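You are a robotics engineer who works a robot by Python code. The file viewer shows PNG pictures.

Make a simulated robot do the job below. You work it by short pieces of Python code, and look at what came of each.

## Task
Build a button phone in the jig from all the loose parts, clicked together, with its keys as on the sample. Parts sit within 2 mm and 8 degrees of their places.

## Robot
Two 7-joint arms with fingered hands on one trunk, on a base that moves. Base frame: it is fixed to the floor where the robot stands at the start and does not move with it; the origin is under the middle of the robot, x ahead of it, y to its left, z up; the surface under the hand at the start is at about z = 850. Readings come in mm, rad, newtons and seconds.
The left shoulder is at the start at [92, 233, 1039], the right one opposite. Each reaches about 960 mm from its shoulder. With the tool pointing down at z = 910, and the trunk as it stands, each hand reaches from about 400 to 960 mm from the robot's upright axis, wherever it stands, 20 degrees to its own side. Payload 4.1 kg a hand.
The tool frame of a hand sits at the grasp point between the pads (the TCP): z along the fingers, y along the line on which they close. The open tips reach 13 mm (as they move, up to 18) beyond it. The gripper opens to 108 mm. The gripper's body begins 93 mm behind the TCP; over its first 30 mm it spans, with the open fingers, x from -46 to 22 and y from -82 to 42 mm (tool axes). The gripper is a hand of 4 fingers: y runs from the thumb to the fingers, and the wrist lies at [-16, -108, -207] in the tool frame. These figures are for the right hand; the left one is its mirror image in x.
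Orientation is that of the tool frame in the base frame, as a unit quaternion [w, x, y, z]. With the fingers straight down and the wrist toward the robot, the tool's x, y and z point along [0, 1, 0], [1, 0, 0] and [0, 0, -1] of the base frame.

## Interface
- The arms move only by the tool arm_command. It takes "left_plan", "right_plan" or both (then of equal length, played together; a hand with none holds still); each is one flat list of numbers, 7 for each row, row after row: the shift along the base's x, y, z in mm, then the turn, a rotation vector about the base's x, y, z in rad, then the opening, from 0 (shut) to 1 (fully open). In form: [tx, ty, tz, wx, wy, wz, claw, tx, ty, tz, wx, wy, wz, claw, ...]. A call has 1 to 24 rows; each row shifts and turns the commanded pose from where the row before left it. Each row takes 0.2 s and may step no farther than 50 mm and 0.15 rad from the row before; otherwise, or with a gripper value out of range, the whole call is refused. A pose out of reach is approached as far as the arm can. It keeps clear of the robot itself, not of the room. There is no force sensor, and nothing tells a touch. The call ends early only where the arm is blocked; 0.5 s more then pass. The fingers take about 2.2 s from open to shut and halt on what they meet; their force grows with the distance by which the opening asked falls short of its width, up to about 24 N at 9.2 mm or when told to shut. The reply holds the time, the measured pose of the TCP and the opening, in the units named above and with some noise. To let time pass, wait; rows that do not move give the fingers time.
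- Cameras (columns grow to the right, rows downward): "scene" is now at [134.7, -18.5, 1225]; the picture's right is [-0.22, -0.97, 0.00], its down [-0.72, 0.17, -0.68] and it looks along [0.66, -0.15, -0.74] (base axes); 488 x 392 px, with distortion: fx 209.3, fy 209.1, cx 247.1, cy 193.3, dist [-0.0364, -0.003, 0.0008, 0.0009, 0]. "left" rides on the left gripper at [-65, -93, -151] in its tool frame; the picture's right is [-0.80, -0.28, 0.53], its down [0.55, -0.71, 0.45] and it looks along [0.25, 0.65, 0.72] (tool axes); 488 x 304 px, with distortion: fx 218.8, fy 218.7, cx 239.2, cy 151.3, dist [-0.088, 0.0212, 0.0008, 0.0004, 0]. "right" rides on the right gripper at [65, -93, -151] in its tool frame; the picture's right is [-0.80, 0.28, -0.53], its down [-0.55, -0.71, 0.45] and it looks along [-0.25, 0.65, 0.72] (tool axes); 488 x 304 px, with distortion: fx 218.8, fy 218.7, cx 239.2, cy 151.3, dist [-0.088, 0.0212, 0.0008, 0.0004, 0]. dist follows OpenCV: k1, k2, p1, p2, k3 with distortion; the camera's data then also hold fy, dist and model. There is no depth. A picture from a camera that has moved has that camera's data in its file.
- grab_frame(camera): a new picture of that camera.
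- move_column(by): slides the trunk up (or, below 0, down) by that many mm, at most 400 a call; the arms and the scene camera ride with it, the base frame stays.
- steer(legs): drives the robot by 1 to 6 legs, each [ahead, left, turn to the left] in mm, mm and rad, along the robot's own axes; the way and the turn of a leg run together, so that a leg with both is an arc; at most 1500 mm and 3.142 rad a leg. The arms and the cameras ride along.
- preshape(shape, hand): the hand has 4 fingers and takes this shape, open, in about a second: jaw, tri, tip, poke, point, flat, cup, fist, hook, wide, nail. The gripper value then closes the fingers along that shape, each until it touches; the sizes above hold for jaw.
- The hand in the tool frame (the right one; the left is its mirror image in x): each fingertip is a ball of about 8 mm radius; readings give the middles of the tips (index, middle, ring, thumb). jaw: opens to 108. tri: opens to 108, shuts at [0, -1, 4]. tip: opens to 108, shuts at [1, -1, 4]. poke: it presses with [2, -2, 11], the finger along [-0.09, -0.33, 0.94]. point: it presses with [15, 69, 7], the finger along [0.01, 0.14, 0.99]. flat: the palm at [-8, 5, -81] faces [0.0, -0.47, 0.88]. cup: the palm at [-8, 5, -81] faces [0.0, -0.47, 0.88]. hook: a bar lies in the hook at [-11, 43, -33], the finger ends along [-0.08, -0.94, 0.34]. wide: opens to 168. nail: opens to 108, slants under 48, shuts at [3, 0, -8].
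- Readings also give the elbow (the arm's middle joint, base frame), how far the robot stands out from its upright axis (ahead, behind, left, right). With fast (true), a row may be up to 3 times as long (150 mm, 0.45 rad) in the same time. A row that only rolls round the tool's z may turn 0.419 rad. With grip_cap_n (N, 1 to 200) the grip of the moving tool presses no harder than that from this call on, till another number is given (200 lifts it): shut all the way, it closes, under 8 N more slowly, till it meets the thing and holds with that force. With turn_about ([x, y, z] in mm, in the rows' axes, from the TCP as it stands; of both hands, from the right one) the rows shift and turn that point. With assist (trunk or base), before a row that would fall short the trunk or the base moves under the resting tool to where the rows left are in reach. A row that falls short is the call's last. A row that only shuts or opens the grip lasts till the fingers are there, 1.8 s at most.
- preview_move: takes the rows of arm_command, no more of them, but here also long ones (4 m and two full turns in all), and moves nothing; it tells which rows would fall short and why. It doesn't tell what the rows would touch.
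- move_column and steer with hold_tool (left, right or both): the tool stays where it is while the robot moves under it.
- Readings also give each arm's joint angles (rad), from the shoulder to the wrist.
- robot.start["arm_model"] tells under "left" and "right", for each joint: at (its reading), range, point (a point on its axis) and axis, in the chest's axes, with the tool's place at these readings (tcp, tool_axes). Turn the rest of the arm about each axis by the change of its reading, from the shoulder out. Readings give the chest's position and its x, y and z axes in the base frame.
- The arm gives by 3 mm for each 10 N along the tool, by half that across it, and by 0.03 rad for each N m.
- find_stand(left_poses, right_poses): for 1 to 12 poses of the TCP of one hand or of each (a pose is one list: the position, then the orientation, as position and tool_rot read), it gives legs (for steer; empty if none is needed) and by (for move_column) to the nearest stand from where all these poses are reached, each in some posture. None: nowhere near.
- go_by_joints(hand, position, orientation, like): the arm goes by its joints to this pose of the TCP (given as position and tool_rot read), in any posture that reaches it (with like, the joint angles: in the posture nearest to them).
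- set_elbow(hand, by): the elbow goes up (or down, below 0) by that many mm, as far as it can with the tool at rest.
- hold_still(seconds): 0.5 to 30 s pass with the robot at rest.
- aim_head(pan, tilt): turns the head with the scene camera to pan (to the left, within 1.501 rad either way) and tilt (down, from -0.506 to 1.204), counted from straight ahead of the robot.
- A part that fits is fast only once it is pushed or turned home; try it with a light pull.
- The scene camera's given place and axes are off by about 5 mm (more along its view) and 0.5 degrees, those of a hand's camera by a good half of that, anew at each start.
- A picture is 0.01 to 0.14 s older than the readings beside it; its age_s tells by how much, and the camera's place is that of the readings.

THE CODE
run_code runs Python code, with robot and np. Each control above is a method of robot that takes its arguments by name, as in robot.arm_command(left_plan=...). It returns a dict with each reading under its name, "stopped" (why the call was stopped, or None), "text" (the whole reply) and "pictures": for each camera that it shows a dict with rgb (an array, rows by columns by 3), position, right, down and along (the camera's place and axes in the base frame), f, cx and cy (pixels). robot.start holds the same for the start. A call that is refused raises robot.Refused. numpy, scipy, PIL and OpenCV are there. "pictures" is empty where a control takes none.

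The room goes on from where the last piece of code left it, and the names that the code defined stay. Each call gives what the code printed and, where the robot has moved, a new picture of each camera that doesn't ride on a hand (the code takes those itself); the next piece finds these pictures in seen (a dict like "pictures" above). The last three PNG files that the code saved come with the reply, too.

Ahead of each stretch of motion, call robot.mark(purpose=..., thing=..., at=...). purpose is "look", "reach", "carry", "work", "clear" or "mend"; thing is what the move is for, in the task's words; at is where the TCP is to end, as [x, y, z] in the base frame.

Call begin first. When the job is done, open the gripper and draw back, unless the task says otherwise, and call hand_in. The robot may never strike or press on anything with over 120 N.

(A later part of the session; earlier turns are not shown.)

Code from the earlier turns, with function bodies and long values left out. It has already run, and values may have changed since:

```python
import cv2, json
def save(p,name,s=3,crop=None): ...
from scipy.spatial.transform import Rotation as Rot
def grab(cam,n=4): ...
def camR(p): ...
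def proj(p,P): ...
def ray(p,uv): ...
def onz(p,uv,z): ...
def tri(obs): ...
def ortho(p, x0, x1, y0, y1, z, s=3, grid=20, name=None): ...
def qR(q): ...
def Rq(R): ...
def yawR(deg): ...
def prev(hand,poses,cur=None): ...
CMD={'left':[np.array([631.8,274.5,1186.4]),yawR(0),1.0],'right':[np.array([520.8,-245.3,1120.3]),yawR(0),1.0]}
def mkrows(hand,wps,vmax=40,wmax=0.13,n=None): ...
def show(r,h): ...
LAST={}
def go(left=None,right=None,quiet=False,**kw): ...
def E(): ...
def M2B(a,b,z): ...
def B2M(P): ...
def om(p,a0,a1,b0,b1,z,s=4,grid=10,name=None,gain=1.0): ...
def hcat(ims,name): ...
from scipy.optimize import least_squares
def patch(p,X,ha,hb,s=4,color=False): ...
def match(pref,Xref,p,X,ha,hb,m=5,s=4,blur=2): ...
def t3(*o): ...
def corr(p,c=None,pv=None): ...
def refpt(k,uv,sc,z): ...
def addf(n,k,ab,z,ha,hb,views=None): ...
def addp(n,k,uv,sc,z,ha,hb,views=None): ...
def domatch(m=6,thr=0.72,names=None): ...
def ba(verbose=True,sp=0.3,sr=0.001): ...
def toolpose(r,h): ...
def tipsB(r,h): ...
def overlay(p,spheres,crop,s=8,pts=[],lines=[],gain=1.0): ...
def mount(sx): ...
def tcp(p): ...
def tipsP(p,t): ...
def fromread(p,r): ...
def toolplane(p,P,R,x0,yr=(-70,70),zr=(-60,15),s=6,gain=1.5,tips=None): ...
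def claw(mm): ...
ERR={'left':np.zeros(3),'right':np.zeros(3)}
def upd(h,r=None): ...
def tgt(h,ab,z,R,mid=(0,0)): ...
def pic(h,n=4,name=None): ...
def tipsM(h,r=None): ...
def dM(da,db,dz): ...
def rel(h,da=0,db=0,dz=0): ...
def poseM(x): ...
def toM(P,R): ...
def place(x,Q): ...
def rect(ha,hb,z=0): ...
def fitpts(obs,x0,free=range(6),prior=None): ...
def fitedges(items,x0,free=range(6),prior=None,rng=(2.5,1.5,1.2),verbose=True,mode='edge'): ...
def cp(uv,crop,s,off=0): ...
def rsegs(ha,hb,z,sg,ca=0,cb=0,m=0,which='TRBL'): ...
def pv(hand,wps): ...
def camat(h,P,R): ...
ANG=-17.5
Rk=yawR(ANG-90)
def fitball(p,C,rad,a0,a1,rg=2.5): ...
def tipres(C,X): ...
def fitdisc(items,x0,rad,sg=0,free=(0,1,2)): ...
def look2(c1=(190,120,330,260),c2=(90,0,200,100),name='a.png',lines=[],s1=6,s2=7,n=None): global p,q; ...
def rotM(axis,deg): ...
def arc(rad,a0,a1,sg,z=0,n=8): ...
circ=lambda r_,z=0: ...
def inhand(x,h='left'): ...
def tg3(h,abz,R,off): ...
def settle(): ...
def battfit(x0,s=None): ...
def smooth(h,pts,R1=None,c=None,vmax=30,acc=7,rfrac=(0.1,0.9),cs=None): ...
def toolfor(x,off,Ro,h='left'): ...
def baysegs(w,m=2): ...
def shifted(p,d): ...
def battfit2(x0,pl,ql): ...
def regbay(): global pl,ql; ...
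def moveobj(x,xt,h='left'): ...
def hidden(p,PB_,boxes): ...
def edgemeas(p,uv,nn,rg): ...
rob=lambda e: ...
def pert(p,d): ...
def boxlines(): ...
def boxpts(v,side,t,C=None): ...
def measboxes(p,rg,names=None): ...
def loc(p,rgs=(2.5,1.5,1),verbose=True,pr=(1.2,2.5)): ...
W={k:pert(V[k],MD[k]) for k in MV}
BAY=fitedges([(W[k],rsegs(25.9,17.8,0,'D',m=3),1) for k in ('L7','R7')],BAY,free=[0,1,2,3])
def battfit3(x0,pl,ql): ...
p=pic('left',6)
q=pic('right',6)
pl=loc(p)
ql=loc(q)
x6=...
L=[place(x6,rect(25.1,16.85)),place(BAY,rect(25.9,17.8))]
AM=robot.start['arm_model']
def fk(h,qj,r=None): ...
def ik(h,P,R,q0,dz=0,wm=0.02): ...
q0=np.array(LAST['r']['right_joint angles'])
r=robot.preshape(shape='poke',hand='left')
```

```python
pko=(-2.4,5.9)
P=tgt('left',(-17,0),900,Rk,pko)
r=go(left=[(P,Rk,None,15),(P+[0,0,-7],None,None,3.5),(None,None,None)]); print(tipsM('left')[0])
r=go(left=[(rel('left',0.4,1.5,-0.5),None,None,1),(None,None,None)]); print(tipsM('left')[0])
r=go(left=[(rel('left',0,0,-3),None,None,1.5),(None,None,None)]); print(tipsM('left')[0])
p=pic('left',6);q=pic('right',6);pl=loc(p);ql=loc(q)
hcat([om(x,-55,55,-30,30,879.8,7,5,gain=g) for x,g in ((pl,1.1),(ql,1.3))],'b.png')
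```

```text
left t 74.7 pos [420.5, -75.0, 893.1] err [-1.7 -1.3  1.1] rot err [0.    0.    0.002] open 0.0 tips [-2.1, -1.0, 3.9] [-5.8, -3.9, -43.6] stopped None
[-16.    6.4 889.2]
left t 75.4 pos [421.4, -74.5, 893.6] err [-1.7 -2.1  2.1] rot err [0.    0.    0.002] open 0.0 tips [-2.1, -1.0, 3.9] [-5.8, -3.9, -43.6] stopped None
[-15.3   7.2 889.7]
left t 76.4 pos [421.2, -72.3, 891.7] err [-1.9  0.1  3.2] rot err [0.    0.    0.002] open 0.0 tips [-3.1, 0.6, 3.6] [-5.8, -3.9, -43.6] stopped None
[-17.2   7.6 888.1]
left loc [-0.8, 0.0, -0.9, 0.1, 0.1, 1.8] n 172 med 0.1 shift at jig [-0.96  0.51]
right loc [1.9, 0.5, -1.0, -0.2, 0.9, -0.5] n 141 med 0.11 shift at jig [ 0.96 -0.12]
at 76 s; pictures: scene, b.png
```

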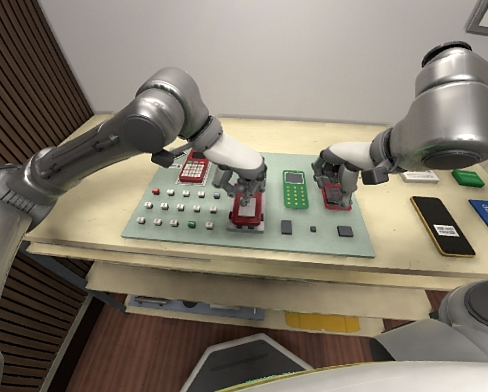

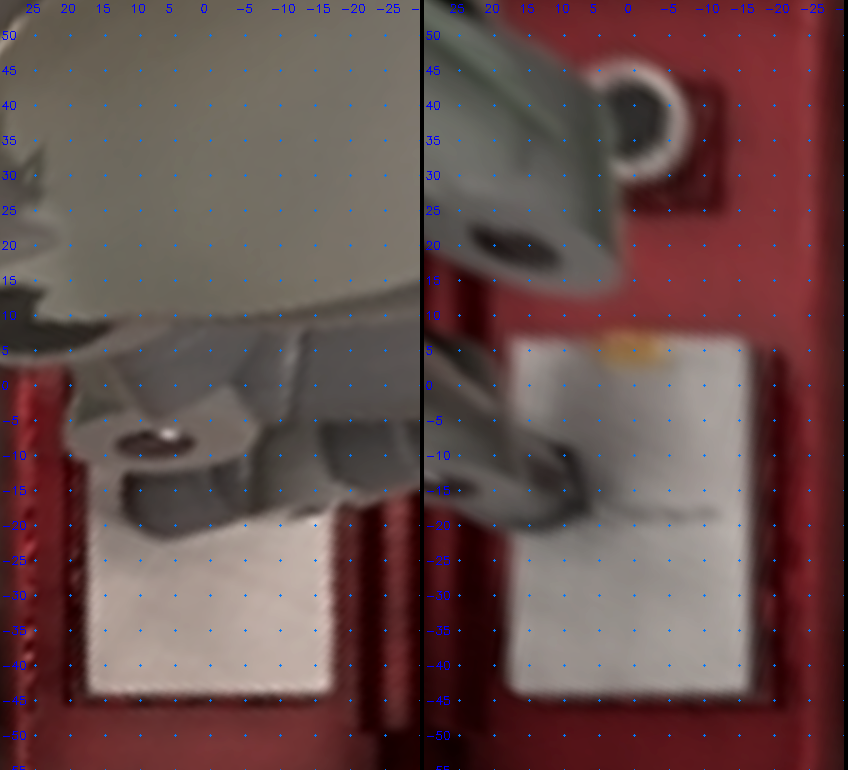

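```python
def battz():
    return fitedges([(pl,[([-25.1,-16,0],[-25.1,16,0],0),([-24,-17.2,0],[-3,-17.2,0],0),([-24,17.2,0],[-3,17.2,0],0)],1),(ql,[([-25.1,-16,0],[-25.1,16,0],0),([-24,17.2,0],[-4,17.2,0],0),([-24,-17.2,0],[20,-17.2,0],0),([25.1,-16,0],[25.1,-6,0],0)],1)],[-18.8,.3,880,-.3,0,0],prior=[2,2,2,3,3,.3],rng=(1.2,1))
battz()
r=go(left=[(rel('left',0,0,-3),None,None,1.5),(None,None,None)]); print(tipsM('left')[0])
p=pic('left',4);q=pic('right',4);pl=loc(p);ql=loc(q);battz()
pko=(-2.3,-0.8)
robot.mark(purpose='work',thing='speaker',at=[float(x) for x in M2B(36.5,0,892)])
P=tgt('left',(36.6,-0.5),899,Rk,pko)
r=go(left=[(rel('left',0,0,12),None,None,6)]+[(P+[0,0,1],None,None,22),(None,None,None)]); print(tipsM('left')[0])
p=pic('left',4);q=pic('right',4);pl=loc(p);ql=loc(q);battz()
hcat([om(x,-55,55,-30,30,879.8,7,5,gain=g) for x,g in ((pl,1.1),(ql,1.3))],'b.png')
```

```text
edge fit [-1.905e+01  3.000e-01  8.802e+02  0.000e+00 -1.100e-01 -5.100e-01] n [50, 73] med px [0.09, 0.09]
left t 77.3 pos [420.7, -72.8, 891.4] err [-2.4 -0.4  5.9] rot err [-0.002 -0.002  0.002] open 0.0 tips [-2.6, -0.8, 3.1] [-6.0, -4.3, -43.0] stopped None
[-17.    8.4 888.3]
left loc [-0.2, 0.1, -1.3, 0.7, 0.2, 2.2] n 172 med 0.1 shift at jig [-0.59  1.23]
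right loc [1.8, 0.4, -1.1, 0.1, 0.7, -0.5] n 145 med 0.1 shift at jig [ 0.95 -0.14]
edge fit [-1.9000e+01  1.7000e-01  8.7992e+02 -1.3000e-01 -3.5000e-01  4.3000e-01] n [50, 73] med px [0.09, 0.09]
left t 78.9 pos [468.7, -95.7, 899.6] err [-2.4  1.   0.6] rot err [0.    0.    0.002] open 0.0 tips [-2.0, 0.9, 2.5] [-5.9, -3.1, -44.3] stopped None
[ 3.630e+01 -7.000e-01  8.971e+02]
left loc [-0.8, -0.7, 0.7, -0.3, 1.1, -0.4] n 180 med 0.1 shift at jig [-0.67 -1.49]
right loc [1.9, 0.4, -0.8, 0.7, 1.7, -1.4] n 152 med 0.1 shift at jig [1.16 0.06]
edge fit [-1.8980e+01  1.3000e-01  8.7992e+02 -2.2000e-01 -1.1000e-01  4.9000e-01] n [54, 73] med px [0.01, 0.09]
at 79 s; pictures: scene, b.png
```

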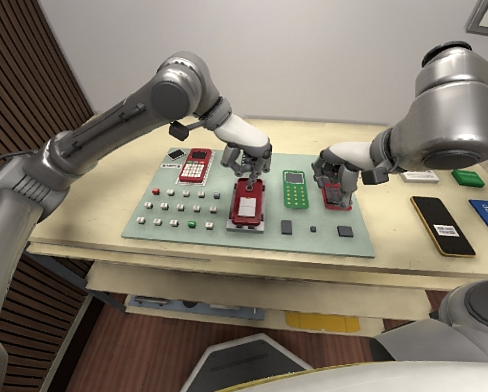

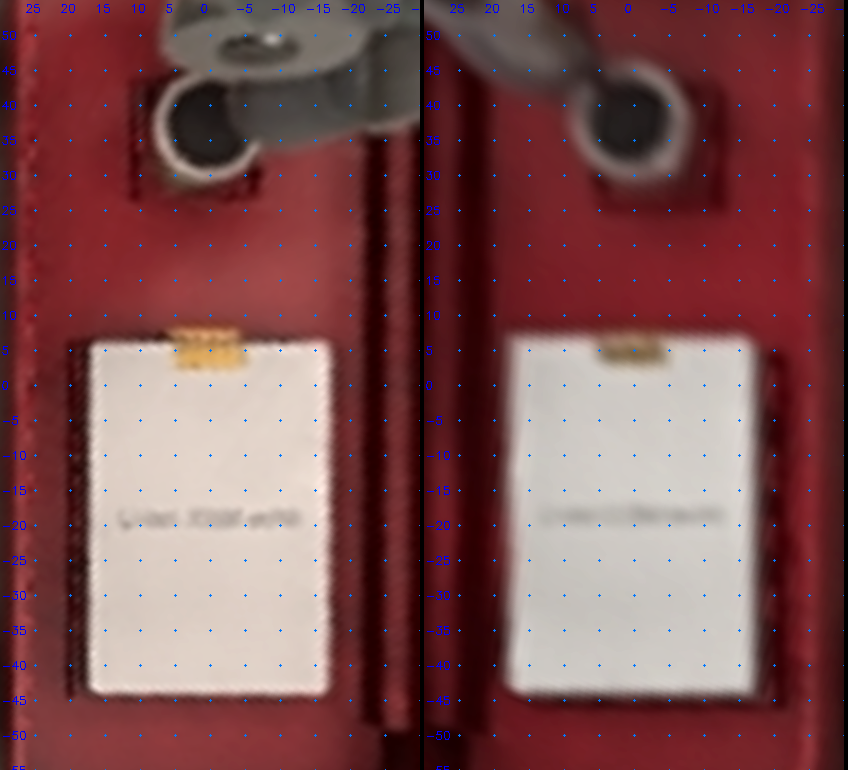

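```python
def spk(): return fitedges([(pl,arc(6,-180,180,-1,n=14),1),(ql,arc(6,-180,180,-1,n=14),1)],[36.7,.4,880,0,0,0],free=[0,1,2,4,5],prior=[2,2,2,1,3,3],rng=(1.2,1))
spk()
r=go(left=[(rel('left',0.5,3,-6),None,None,6),(rel('left',0.5,3,-8.5),None,None,2.5),(None,None,None)]); print(tipsM('left')[0])
r=go(left=[(rel('left',0,0,-4),None,None,1.5),(None,None,None)]); print(tipsM('left')[0])
robot.mark(purpose='clear',thing='speaker',at=[float(x) for x in M2B(45,-10,915)])
r=go(left=[(rel('left',0,0,10),None,None,5),(rel('left',10,-10,30),None,None,15),(None,None,None)])
p=pic('left',6);q=pic('right',6);pl=loc(p);ql=loc(q);spk()
hcat([om(x,-10,60,-30,30,879.8,10,5,gain=g) for x,g in ((pl,1.3),(ql,1.5))],'b.png')
W['L10']=pl;W['R10']=ql
hcat([om(x,-15,135,-245,-70,869,4.2,10,gain=g) for x,g in ((W['L7'],1.2),(W['R2'],1.2))],'a.png')
```

```text
edge fit [ 3.7180e+01  2.4000e-01  8.8026e+02  0.0000e+00 -4.4000e-01 -3.7100e+00] n [25, 28] med px [0.23, 0.09]
left t 79.8 pos [470.1, -93.4, 891.8] err [-2.4  0.6  1.3] rot err [0.    0.    0.002] open 0.0 tips [-2.0, 0.9, 2.5] [-5.9, -3.1, -44.3] stopped None
[ 36.9   1.9 889.3]
left t 80.9 pos [471.9, -93.5, 888.6] err [-0.6  0.5  2.1] rot err [0.    0.    0.002] open 0.0 tips [-3.1, -1.0, 3.3] [-6.2, -3.5, -44.9] stopped None
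[ 37.6   4.2 885.3]
left t 82.1 pos [475.8, -106.5, 917.0] err [-3.2 -0.   0.5] rot err [ 0.002 -0.     0.002] open 0.0 tips [-1.9, 1.0, 3.0] [-6.3, -2.8, -44.4] stopped None
left loc [0.4, -0.4, 0.9, -0.3, 0.3, -0.6] n 193 med 0.09 shift at jig [ 0.44 -0.79]
right loc [2.0, 0.5, -1.0, -0.4, 1.4, -1.2] n 151 med 0.1 shift at jig [ 1.07 -0.31]
edge fit [ 3.705e+01  1.200e-01  8.792e+02  0.000e+00  7.700e-01 -2.870e+00] n [28, 28] med px [0.2, 0.12]
at 82 s; pictures: scene, b.png, a.png
```

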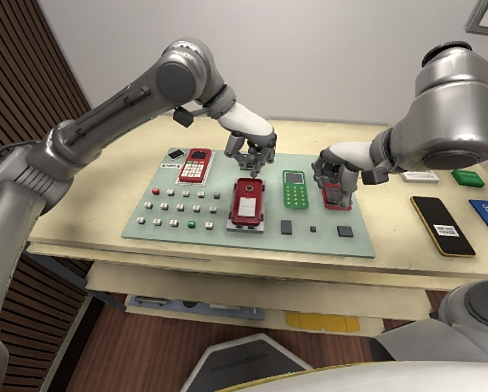

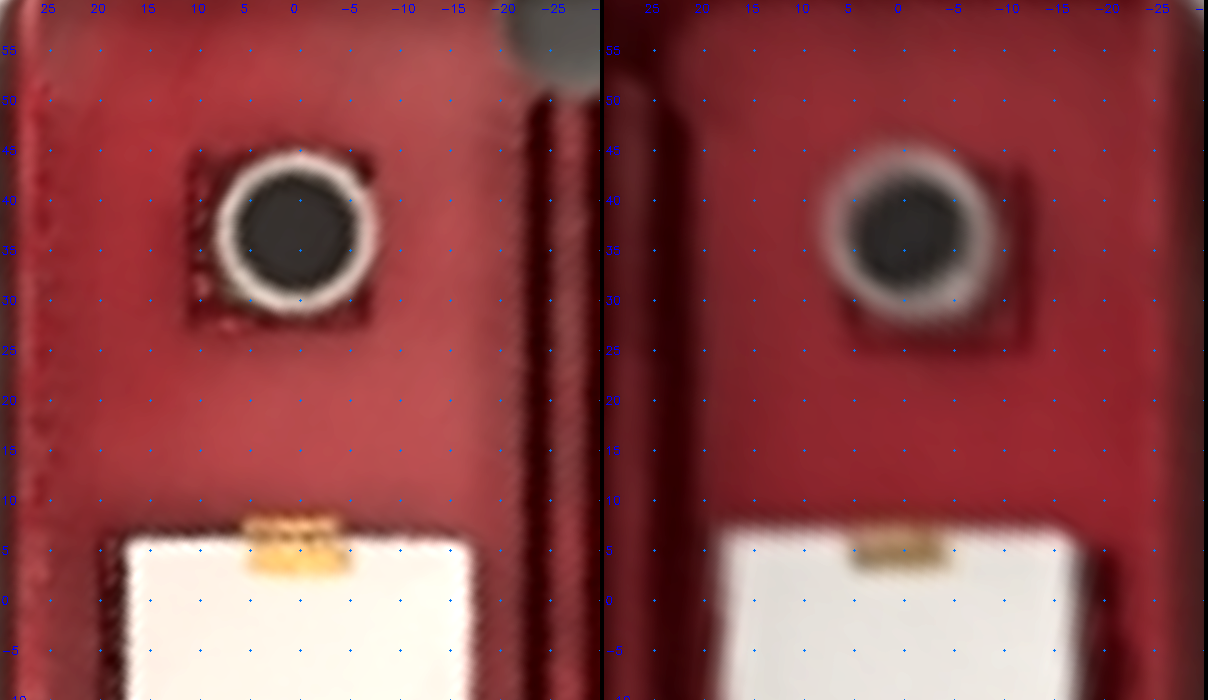

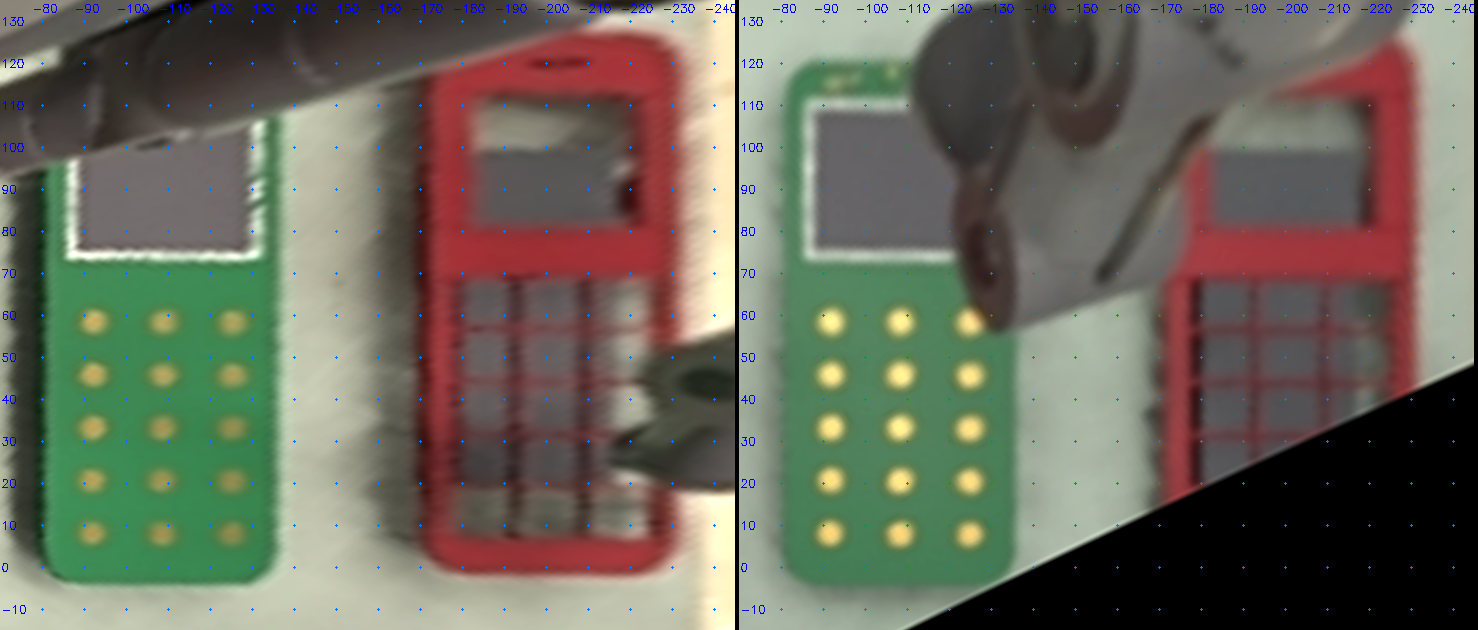

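```python
PADS=np.array([[a,b,0] for a in -50.4+12.6*np.arange(5) for b in (16.5,0,-16.5)])
def blobs(p,x,Q,rad=4.2,s=6,chan=(1,0.3,-0.6),thr=0.5):
    "centroids of gold pads near their predicted places; returns (Q,uv)"
    out=[];P,R=poseM(x); g=(np.arange(int(2*rad*s))+.5)/s-rad; A,B=np.meshgrid(g,g,indexing='ij'); M=(A*A+B*B<rad*rad)
    img=p['rgb'].astype(np.float32)
    for q0 in Q:
        c=np.array(q0,float);ok=True
        for it in range(3):
            uv=proj(p,P+(np.stack([A,B,0*A],-1)+c)@R.as_matrix().T).astype(np.float32)
            if uv.min()<1 or uv[...,0].max()>486 or uv[...,1].max()>img.shape[0]-2: ok=False;break
            I=cv2.remap(img,uv[...,0],uv[...,1],cv2.INTER_CUBIC); ring=I[M&(A*A+B*B>(rad-.7)**2)]
            v=I[...,0]-np.median(ring[:,0]); 
            if v[M].max()<25: ok=False;break
            w=np.clip(v/v[M].max()-.3,0,.5)*M; c[:2]+=[(w*A).sum()/w.sum(),(w*B).sum()/w.sum()]
        green=(ring[:,1]>ring[:,0]*1.12).mean() if ok else 0
        if ok and green>0.93: out.append((q0,proj(p,P+R.apply(c))))
    return out
def pcbfit(views,x0,free=range(6),prior=[3,3,3,5,5,5],verbose=True):
    x=np.array(x0,float)
    for it in range(2):
        ob=[(p,)+tuple(map(np.array,zip(*b))) for p in views for b in [blobs(p,x,PADS)] if b]; free=list(free); xx=x.copy()
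        def f(v):
            y=xx.copy();y[free]=v; return np.concatenate([rob(((proj(p,place(y,Q))-U)/.15).ravel()) for p,Q,U in ob]+[(y-x0)/np.array(prior)])
        x[free]=least_squares(f,x[free]).x
    if verbose: print('pcb',np.round(x,2).tolist(),[len(o[1]) for o in ob],[round(float(abs(proj(p,place(x,Q))-U).mean()),2) for p,Q,U in ob])
    return x
xP=pcbfit([W['L7'],W['R7'],W['R2'],pl,ql],[58.3,-108.5,869,-.3,0,0])
for k in ['L7','R7','R2','R10']:
    o=[]
    for w,i,d in (('T',0,62.3),('B',0,-62.3),('L',1,27.2),('R',1,-27.2)):
        try: y=fitedges([(W[k],rsegs(62.3,27.2,0,0,m=9,which=w),1)],xP,free=[i],verbose=False,rng=(1.5,1)); o.append((w,round(float(y[i]-xP[i]+d),2)))
        except Exception as e: pass
    print(k,o)
for P in [(0,-240,915,10),(5,-235,915,10)]: print(P,pv('right',[(M2B(*P[:3]),yawR(P[3]),None)]).split('\n')[0][:100])
hcat([om(x,-72,72,-36,36,885,6,5,gain=g) for x,g in ((W['L7'],1.5),(pl,1.5),(ql,1.9))],'b.png')
```

```text
pcb [58.27, -108.73, 869.23, -0.29, -0.12, -0.07] [15, 15, 13, 15, 15] [0.04, 0.09, 0.1, 0.1, 0.07]
L7 [('T', 62.97), ('B', -62.53), ('L', 28.01), ('R', -27.41)]
R7 [('T', 61.95), ('B', -62.27), ('L', 27.74), ('R', -28.09)]
R2 [('T', 62.05), ('B', -63.12), ('L', 28.58), ('R', -27.31)]
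R10 [('T', 61.68), ('B', -62.27), ('L', 27.59), ('R', -28.0)]
(0, -240, 915, 10) every row is in reach
(5, -235, 915, 10) every row is in reach
at 82 s; pictures: scene, b.png
```

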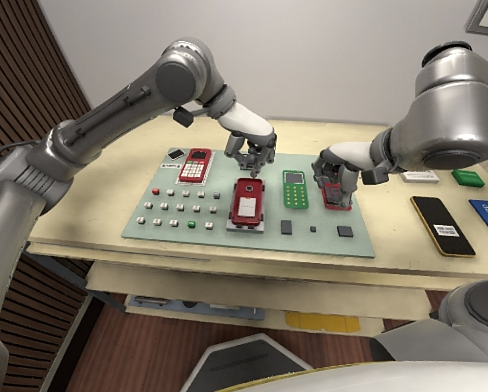

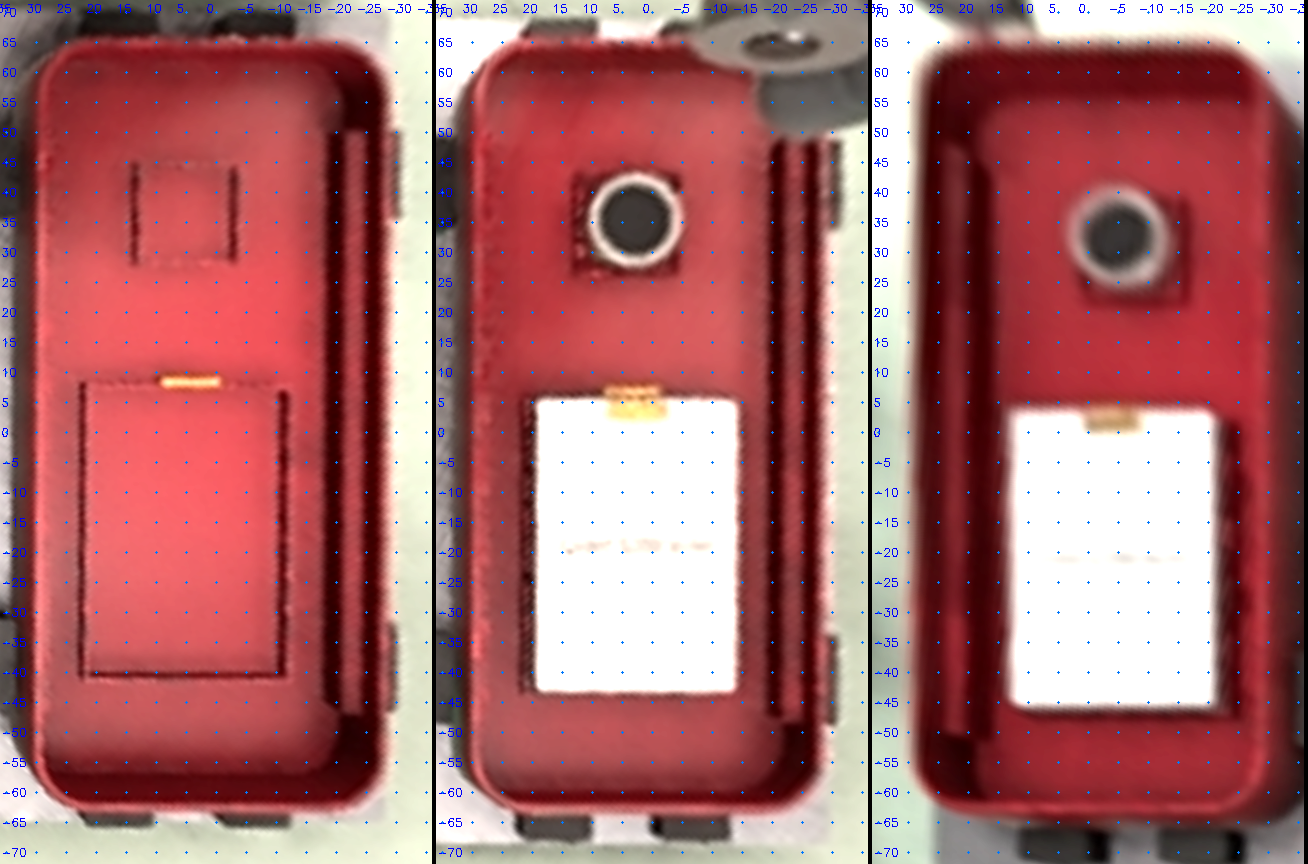

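```python
robot.mark(purpose='reach',thing='circuit board',at=[float(x) for x in M2B(58.3,-108.7,874)])
r=robot.preshape(shape='tri',hand='left'); LAST['r']=r; CMD['left'][2]=1.0; upd('left'); print(r['left_fingertips'])
ERR['left']=np.array([-2.2,0,0.8]); Rk=yawR(ANG-90.3)
wl=smooth('left',[tgt('left',xP[:2],912,Rk,(0,0)),tgt('left',xP[:2],886,Rk,(0,0))],Rk,0.64,vmax=22,acc=6)
r=go(left=[(None,None,0.64)]+wl+[(None,None,None)],right=[(M2B(5,-235,915),None,None,20)]+[(None,None,None)])
print(r['left_fingertips'])
def tipsall(h='left'):
    P,R=toolpose(LAST['r'],h); return P+R.apply(np.array(LAST['r'][h+'_fingertips']))
print(np.round(B2M(tipsall()),1))
p=pic('left',4);q=pic('right',4);pl=loc(p);ql=loc(q)
sl=[(c,7.5) for c in tipsall()]
hcat([overlay(p,sl,(150,80,370,280),4,gain=1.2),overlay(q,sl,(40,0,260,170),3.3,gain=1.5)],'a.png')
```

```text
[[-8.0, 56.4, 4.8], [9.6, 54.8, 4.1], [26.6, -7.9, -60.2], [7.5, -56.6, 2.7]]
left t 85.6 pos [455.2, -206.3, 886.2] err [-2.  -0.7  1. ] rot err [ 0.003  0.004 -0.003] open 69.4 tips [-9.0, 41.5, 4.0] [3.5, -41.6, 3.4] stopped None
right t 85.6 pos [365.9, -310.4, 914.9] err [-0.4 -0.4 -0.1] rot err [0.003 0.003 0.005] open 29.7 tips [2.7, 21.3, -8.1] [-0.4, -22.9, -8.7] stopped None
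[[-9.0, 41.5, 4.0], [10.2, 41.8, 2.9], [27.2, -8.5, -58.1], [3.5, -41.6, 3.4]]
[[  49.3 -150.8  882.2]
 [  68.5 -151.2  883.2]
 [  86.2 -101.2  944.2]
 [  62.5  -67.8  882.8]]
left loc [-0.5, -0.1, -0.2, 1.2, 0.7, 0.4] n 139 med 0.08 shift at jig [-0.6  -0.12]
right loc [0.4, 0.5, -0.7, 0.2, -0.9, 0.8] n 133 med 0.13 shift at jig [-0.1   0.11]
at 86 s; pictures: scene, a.png
```

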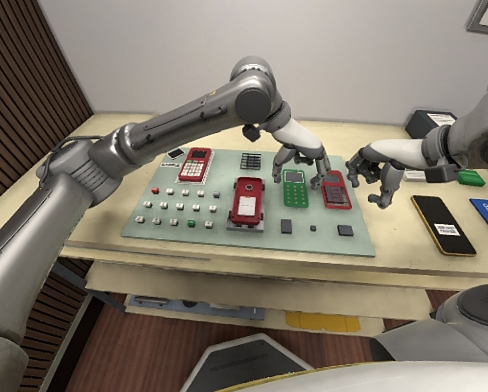

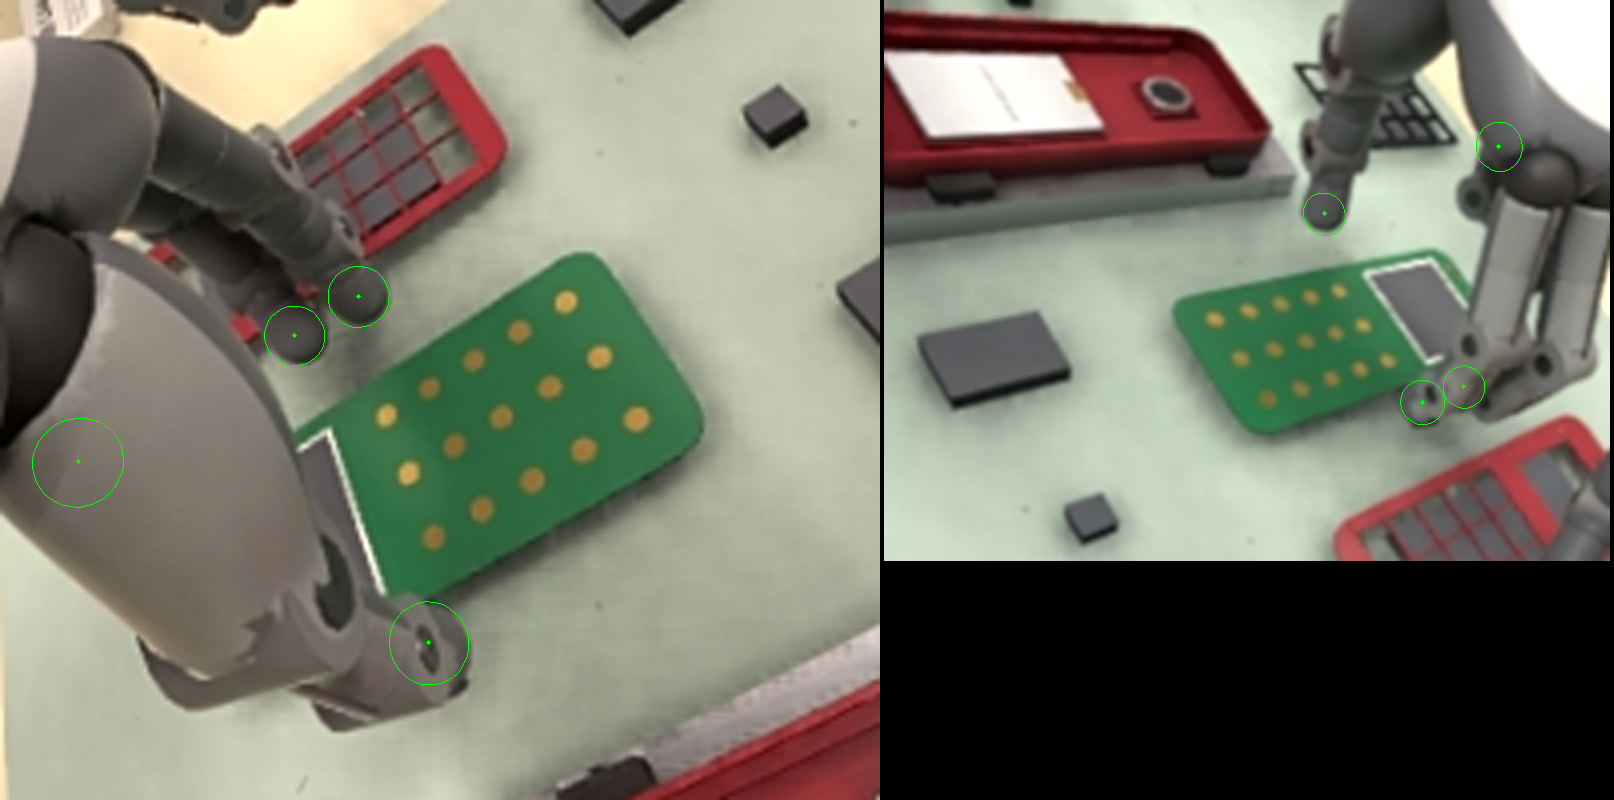

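```python
r=go(left=[(rel('left',-0.5,0.7,-8),None,None,8),(rel('left',-0.5,0.7,-12.5),None,None,2.3),(None,None,None)])
print(np.round(B2M(tipsall()),1).tolist())
r=go(left=[(None,None,0.0),(None,None,0.0),(None,None,0.0),(None,None,0.0)],grip_cap_n=3)
print(np.round(B2M(tipsall()),1).tolist())
p=pic('left',4);q=pic('right',4);pl=loc(p);ql=loc(q)
x=pcbfit([pl,ql],xP)
sl=[(c,7.5) for c in tipsall()]
hcat([overlay(p,sl,(150,80,370,280),4,gain=1.2),overlay(q,sl,(90,20,260,170),4.3,gain=1.5)],'a.png')
```

```text
left t 86.7 pos [454.9, -203.7, 874.1] err [-2.1  1.1  1.4] rot err [ 0.003  0.004 -0.003] open 69.4 tips [-9.0, 41.5, 4.0] [3.5, -41.6, 3.4] stopped None
[[48.2, -148.4, 870.1], [67.4, -148.9, 871.1], [85.1, -98.8, 932.1], [61.4, -65.4, 870.7]]
left t 88.5 pos [456.1, -204.5, 874.5] err [-0.9  0.3  1.8] rot err [ 0.005  0.003 -0.003] open 51.5 tips [-10.0, 33.2, 3.6] [2.9, -35.1, 2.9] stopped None
[[48.7, -140.5, 870.8], [68.5, -140.1, 870.4], [86.4, -101.3, 939.6], [62.1, -72.3, 871.7]]
left loc [-1.6, -0.4, -0.1, 1.2, 1.1, 1.0] n 133 med 0.1 shift at jig [-1.63 -0.8 ]
right loc [0.4, 0.5, -0.7, 0.1, -0.8, 0.4] n 138 med 0.15 shift at jig [0.   0.09]
pcb [57.82, -105.87, 869.61, 0.03, -0.07, -0.87] [15, 15] [0.06, 0.07]
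at 89 s; pictures: scene, a.png
```

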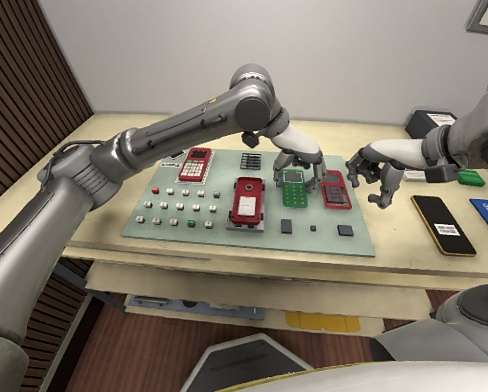

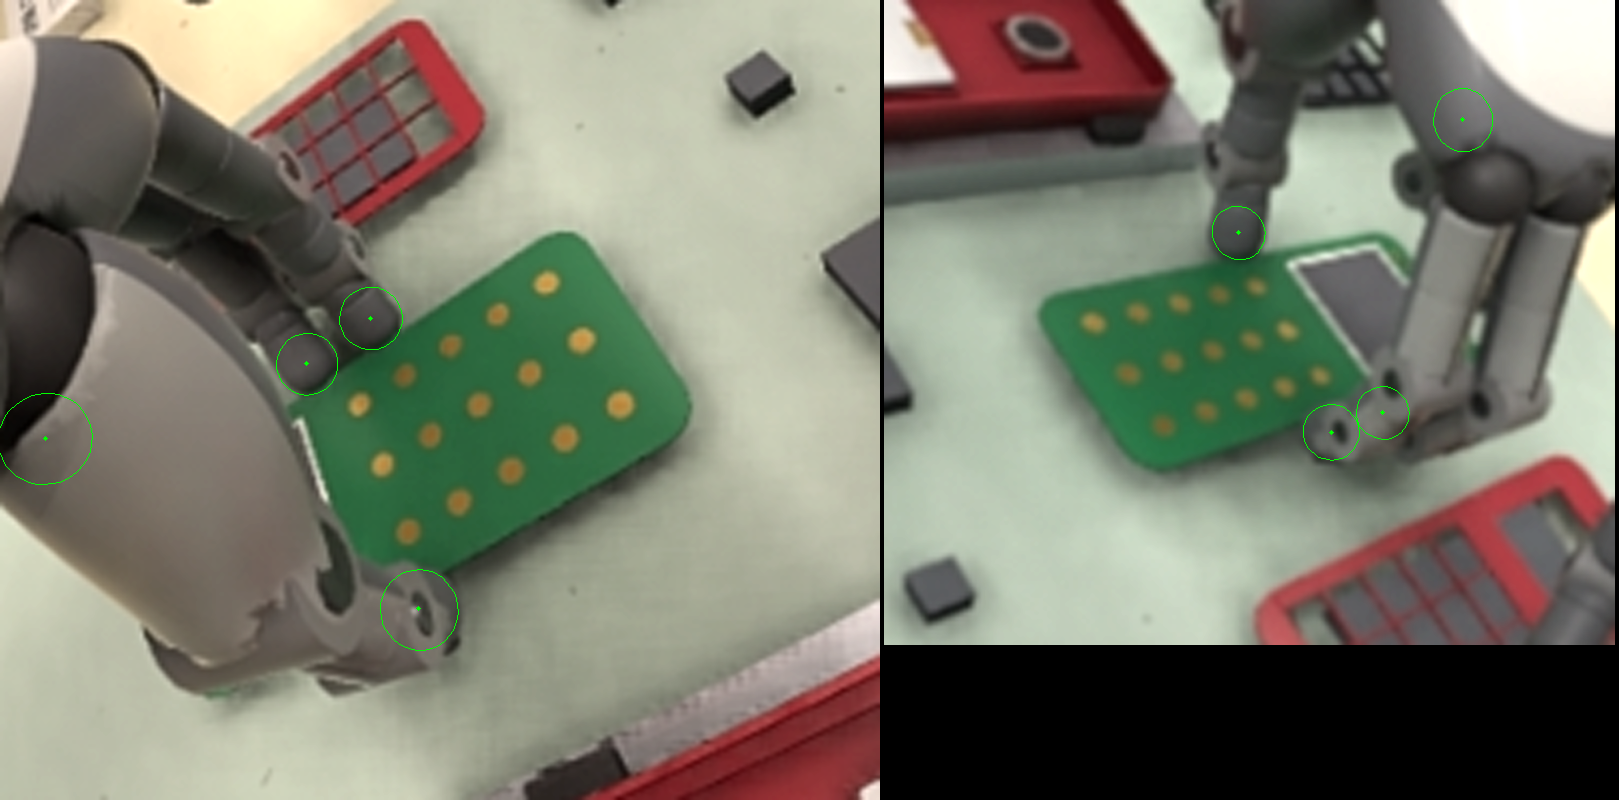

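```python
def true_tool(pl_):
    "tool pose corrected by the registered left picture"
    P,R=toolpose(LAST['r'],'left'); d=pl_['d']; C=pl_['position']; D=Rot.from_rotvec(d[3:]*1e-3)
    return C+D.apply(P-(C-d[:3])),D*R
def inhandL(x,pl_):
    P,R=true_tool(pl_); Po,Ro=poseM(x); return R.inv().apply(Po-P),R.inv()*Ro
def predict(off,Ro,pl_):
    P,R=true_tool(pl_); return toM(P+R.apply(off),R*Ro)
offP,RoP=inhandL(x,pl); print(np.round(offP,2))
robot.mark(purpose='carry',thing='circuit board',at=[float(x) for x in M2B(1,0.5,893)])
r=go(left=[(rel('left',0,0,14),None,0.0,5),(None,None,None)])
p=pic('left',3);q=pic('right',3);pl=loc(p);ql=loc(q)
x=pcbfit([pl,ql],predict(offP,RoP,pl)); offP,RoP=inhandL(x,pl); print(np.round(offP,2))
if abs(x[4])<6 and abs(x[5])<6 and x[2]>879:
    Pt,Rt=moveobj(x,[1,0.45,896,-0.25,-3,0])
    wl=smooth('left',[rel('left',-3,6,19),Pt+[0,0,5],Pt],Rt,0.0,vmax=20,acc=4,rfrac=(.3,.9))
    r=go(left=wl+[(None,None,None)],right=[(None,None,None)]*4+[(M2B(10,-168,905),None,None,14)])
    p=pic('left',4);q=pic('right',4);pl=loc(p);ql=loc(q)
    x=pcbfit([pl,ql],predict(offP,RoP,pl)); offP,RoP=inhandL(x,pl); print(np.round(offP,2))
sl=[(c,7.5) for c in tipsall()]
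hcat([overlay(p,sl,(150,80,370,280),4,gain=1.2),overlay(q,sl,(20,0,220,140),4,gain=1.5)],'a.png')
```

```text
[ 0.41 -2.2   4.6 ]
left t 89.8 pos [455.9, -204.3, 888.3] err [-1.1  0.5  1.6] rot err [ 0.003  0.004 -0.003] open 32.4 tips [-9.0, 24.1, 5.1] [1.4, -25.9, 2.8] stopped None
left loc [-1.2, -1.1, -0.2, 1.2, 0.9, 1.0] n 139 med 0.08 shift at jig [-1.04 -1.33]
right loc [0.4, 0.4, -0.6, 0.3, -0.4, 0.1] n 131 med 0.12 shift at jig [0.03 0.02]
pcb [55.79, -109.85, 880.25, 3.45, 5.41, -4.53] [8, 7] [1.56, 1.44]
[-1.94  1.38  7.67]
left t 93.6 pos [434.5, -84.2, 905.0] err [-2.1 -0.6  2. ] rot err [-0.     0.001  0.001] open 0.1 tips [-8.2, 4.5, 4.2] [-1.4, -6.9, 3.3] stopped None
right t 93.6 pos [390.4, -245.8, 905.1] err [-0.8  1.8  0.1] rot err [0.003 0.003 0.005] open 29.7 tips [2.7, 21.3, -8.1] [-0.4, -22.9, -8.7] stopped None
left loc [-0.6, 0.4, -0.3, 0.6, 0.4, 3.2] n 173 med 0.09 shift at jig [-0.59  0.67]
right loc [0.9, -0.8, 0.7, -0.9, 0.8, -0.5] n 141 med 0.1 shift at jig [ 1.35 -0.3 ]
pcb [0.85, 0.75, 896.67, 0.06, -3.23, -0.18] [] []
[-1.94  1.38  7.67]
at 94 s; pictures: scene, a.png
```

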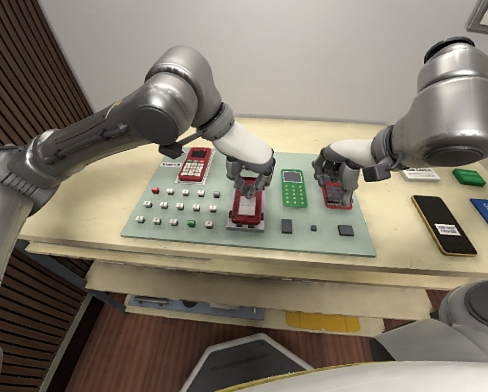

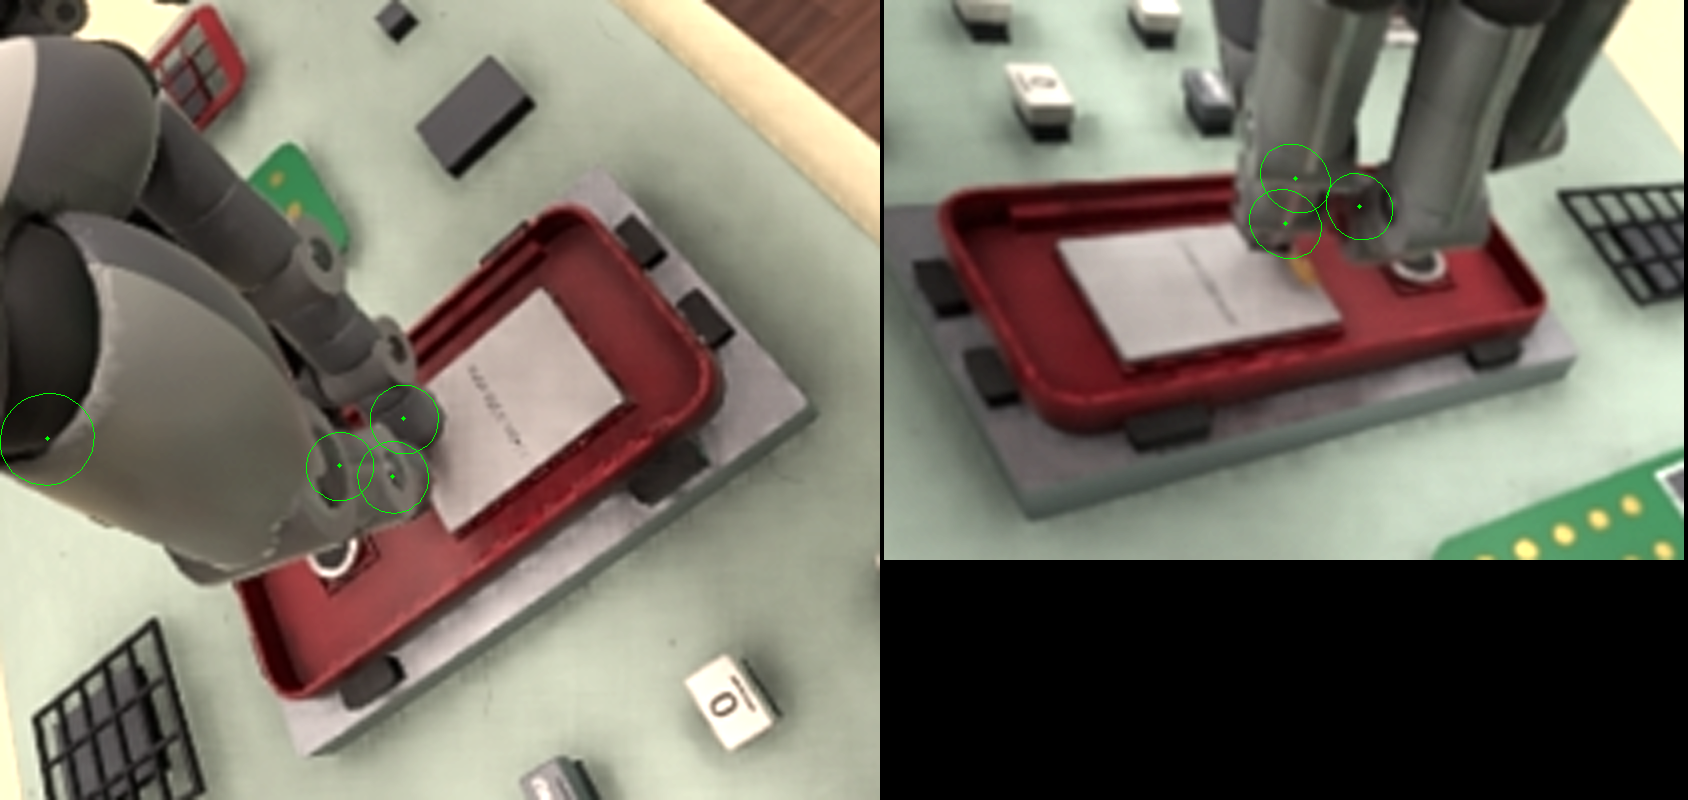

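```python
x=pcbfit([ql],[57.8,-106,869.2,0,0,0],free=[0,1,3])
if True:
    xP2=x; robot.mark(purpose='mend',thing='circuit board',at=[float(v) for v in M2B(x[0],x[1],872)])
    ERR['left']=np.array([-1.8,0.3,1.2]); Rp=rotM('a',-1.5)*yawR(ANG-90+x[3])
    wl=smooth('left',[tgt('left',(x[0]+1,x[1]-0.5),905,Rp,(0,-.8)),tgt('left',(x[0]+1,x[1]-0.5),882,Rp,(0,-.8))],Rp,0.6,vmax=22,acc=6)
    r=go(left=[(None,None,0.6)]+wl+[(None,None,None)],right=[(M2B(5,-235,915),None,None,22)]+[(None,None,None)])
    print(np.round(B2M(tipsall()),1).tolist())
    p=pic('left',4);q=pic('right',4);pl=loc(p);ql=loc(q); x=pcbfit([pl,ql],xP2)
    sl=[(c,7.5) for c in tipsall()]
    hcat([overlay(p,sl,(150,80,370,280),4,gain=1.2),overlay(q,sl,(90,20,260,170),4.3,gain=1.5)],'a.png')
```

```text
pcb [58.1, -104.26, 869.2, 0.67, 0.0, 0.0] [15] [0.06]
left t 96.3 pos [456.7, -202.7, 882.1] err [-1.9  0.4  1.3] rot err [-0.002  0.002  0.003] open 64.0 tips [-9.0, 39.6, 4.1] [4.5, -40.1, 3.8] stopped None
right t 96.3 pos [366.4, -309.3, 914.6] err [ 0.1  0.7 -0.4] rot err [0.003 0.003 0.005] open 29.7 tips [2.7, 21.3, -8.1] [-0.4, -22.9, -8.7] stopped None
[[50.6, -145.3, 879.2], [68.5, -145.1, 879.0], [85.6, -94.8, 941.3], [62.9, -65.5, 877.1]]
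left loc [-1.2, -1.3, 0.2, 1.3, -0.3, -0.5] n 138 med 0.11 shift at jig [-0.76 -1.41]
right loc [0.7, 0.0, -0.2, 0.3, -0.4, 0.4] n 127 med 0.11 shift at jig [0.61 0.23]
pcb [57.79, -104.36, 869.38, 0.53, -0.19, -0.12] [15, 15] [0.06, 0.1]
at 96 s; pictures: scene, a.png
```

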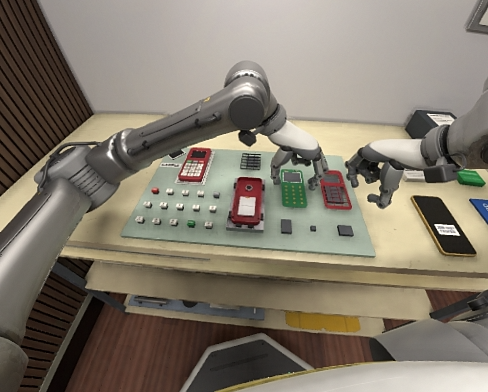

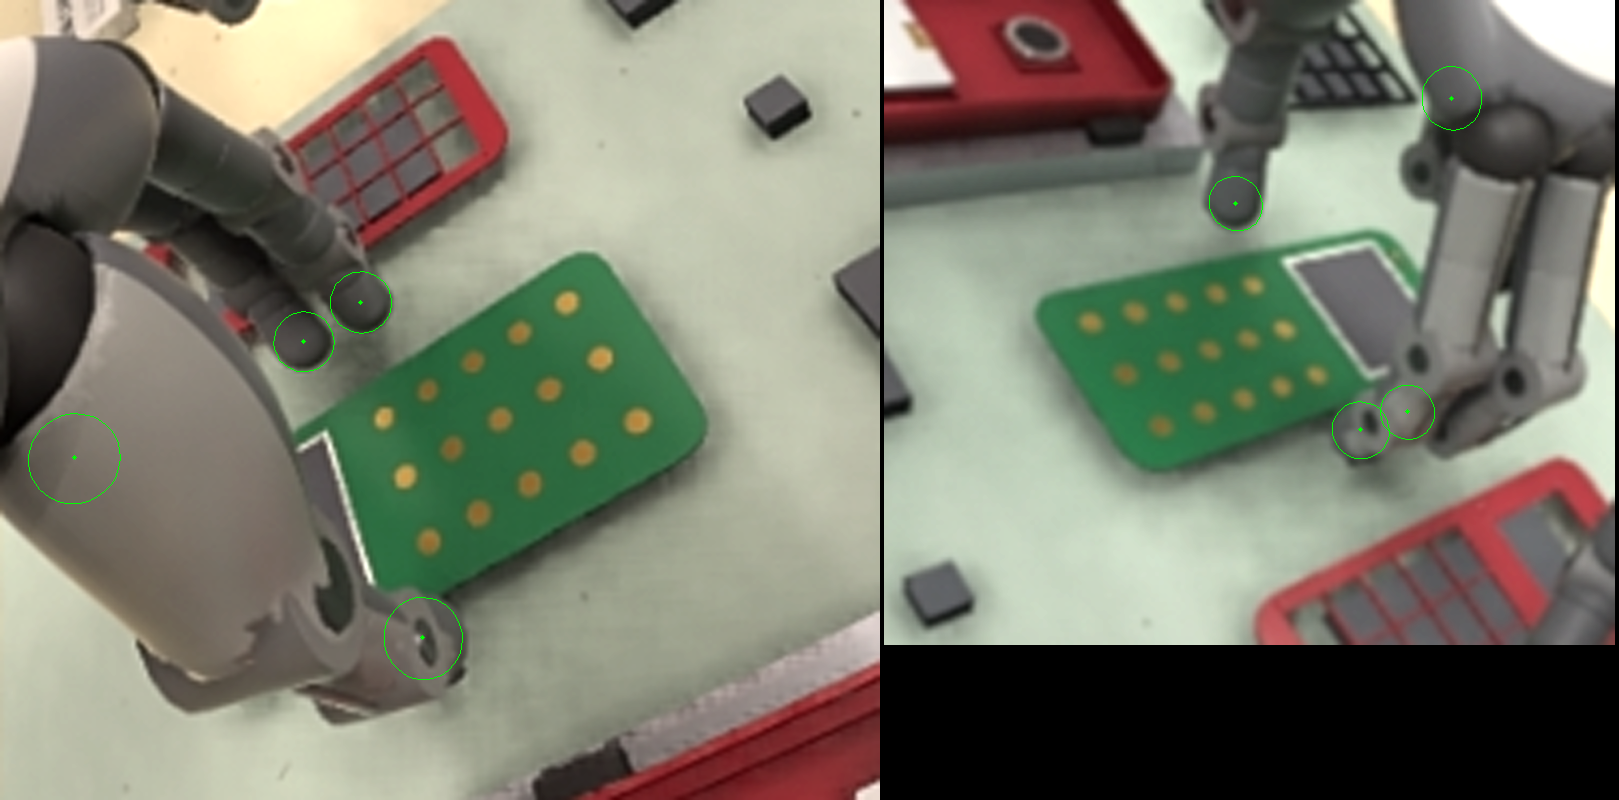

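```python
Rp=rotM('a',0.5)*Rp
r=go(left=[(rel('left',-0.5,2,-5),Rp,59/108,5),(rel('left',-0.5,2,-9),None,None,2),(None,None,None)])
print(np.round(B2M(tipsall()),1).tolist())
r=go(left=[(rel('left',0,0,-1.5),None,None,2),(None,None,None)])
print(np.round(B2M(tipsall()),1).tolist())
p=pic('left',4);q=pic('right',4);pl=loc(p);ql=loc(q); x=pcbfit([pl,ql],x)
sl=[(c,7.5) for c in tipsall()]
hcat([overlay(p,sl,(200,140,300,260),7,gain=1.3),overlay(q,sl,(150,50,240,140),9,gain=1.7)],'a.png')
```

```text
left t 97.4 pos [457.4, -200.8, 873.2] err [-1.3  0.2  1.4] rot err [-0.001  0.001  0.003] open 58.7 tips [-9.3, 36.4, 4.0] [3.5, -37.3, 3.4] stopped None
[[50.3, -140.1, 869.9], [68.5, -140.5, 869.1], [85.6, -93.4, 932.5], [62.1, -66.2, 869.1]]
left t 98.3 pos [457.5, -199.7, 873.8] err [-1.2  1.3  3.5] rot err [0.001 0.001 0.003] open 58.4 tips [-9.3, 36.4, 4.0] [3.5, -37.3, 3.4] stopped None
[[50.1, -139.0, 870.4], [68.3, -139.4, 869.6], [85.4, -92.4, 933.1], [61.8, -65.1, 869.8]]
left loc [-1.1, -1.4, -1.0, 1.1, 0.1, -0.3] n 130 med 0.09 shift at jig [-0.56 -1.58]
right loc [0.7, 0.1, -0.2, 0.4, -0.5, 0.2] n 128 med 0.11 shift at jig [0.59 0.3 ]
pcb [57.9, -104.26, 869.38, 0.64, -0.31, 0.02] [15, 15] [0.06, 0.1]
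at 98 s; pictures: scene, a.png
```

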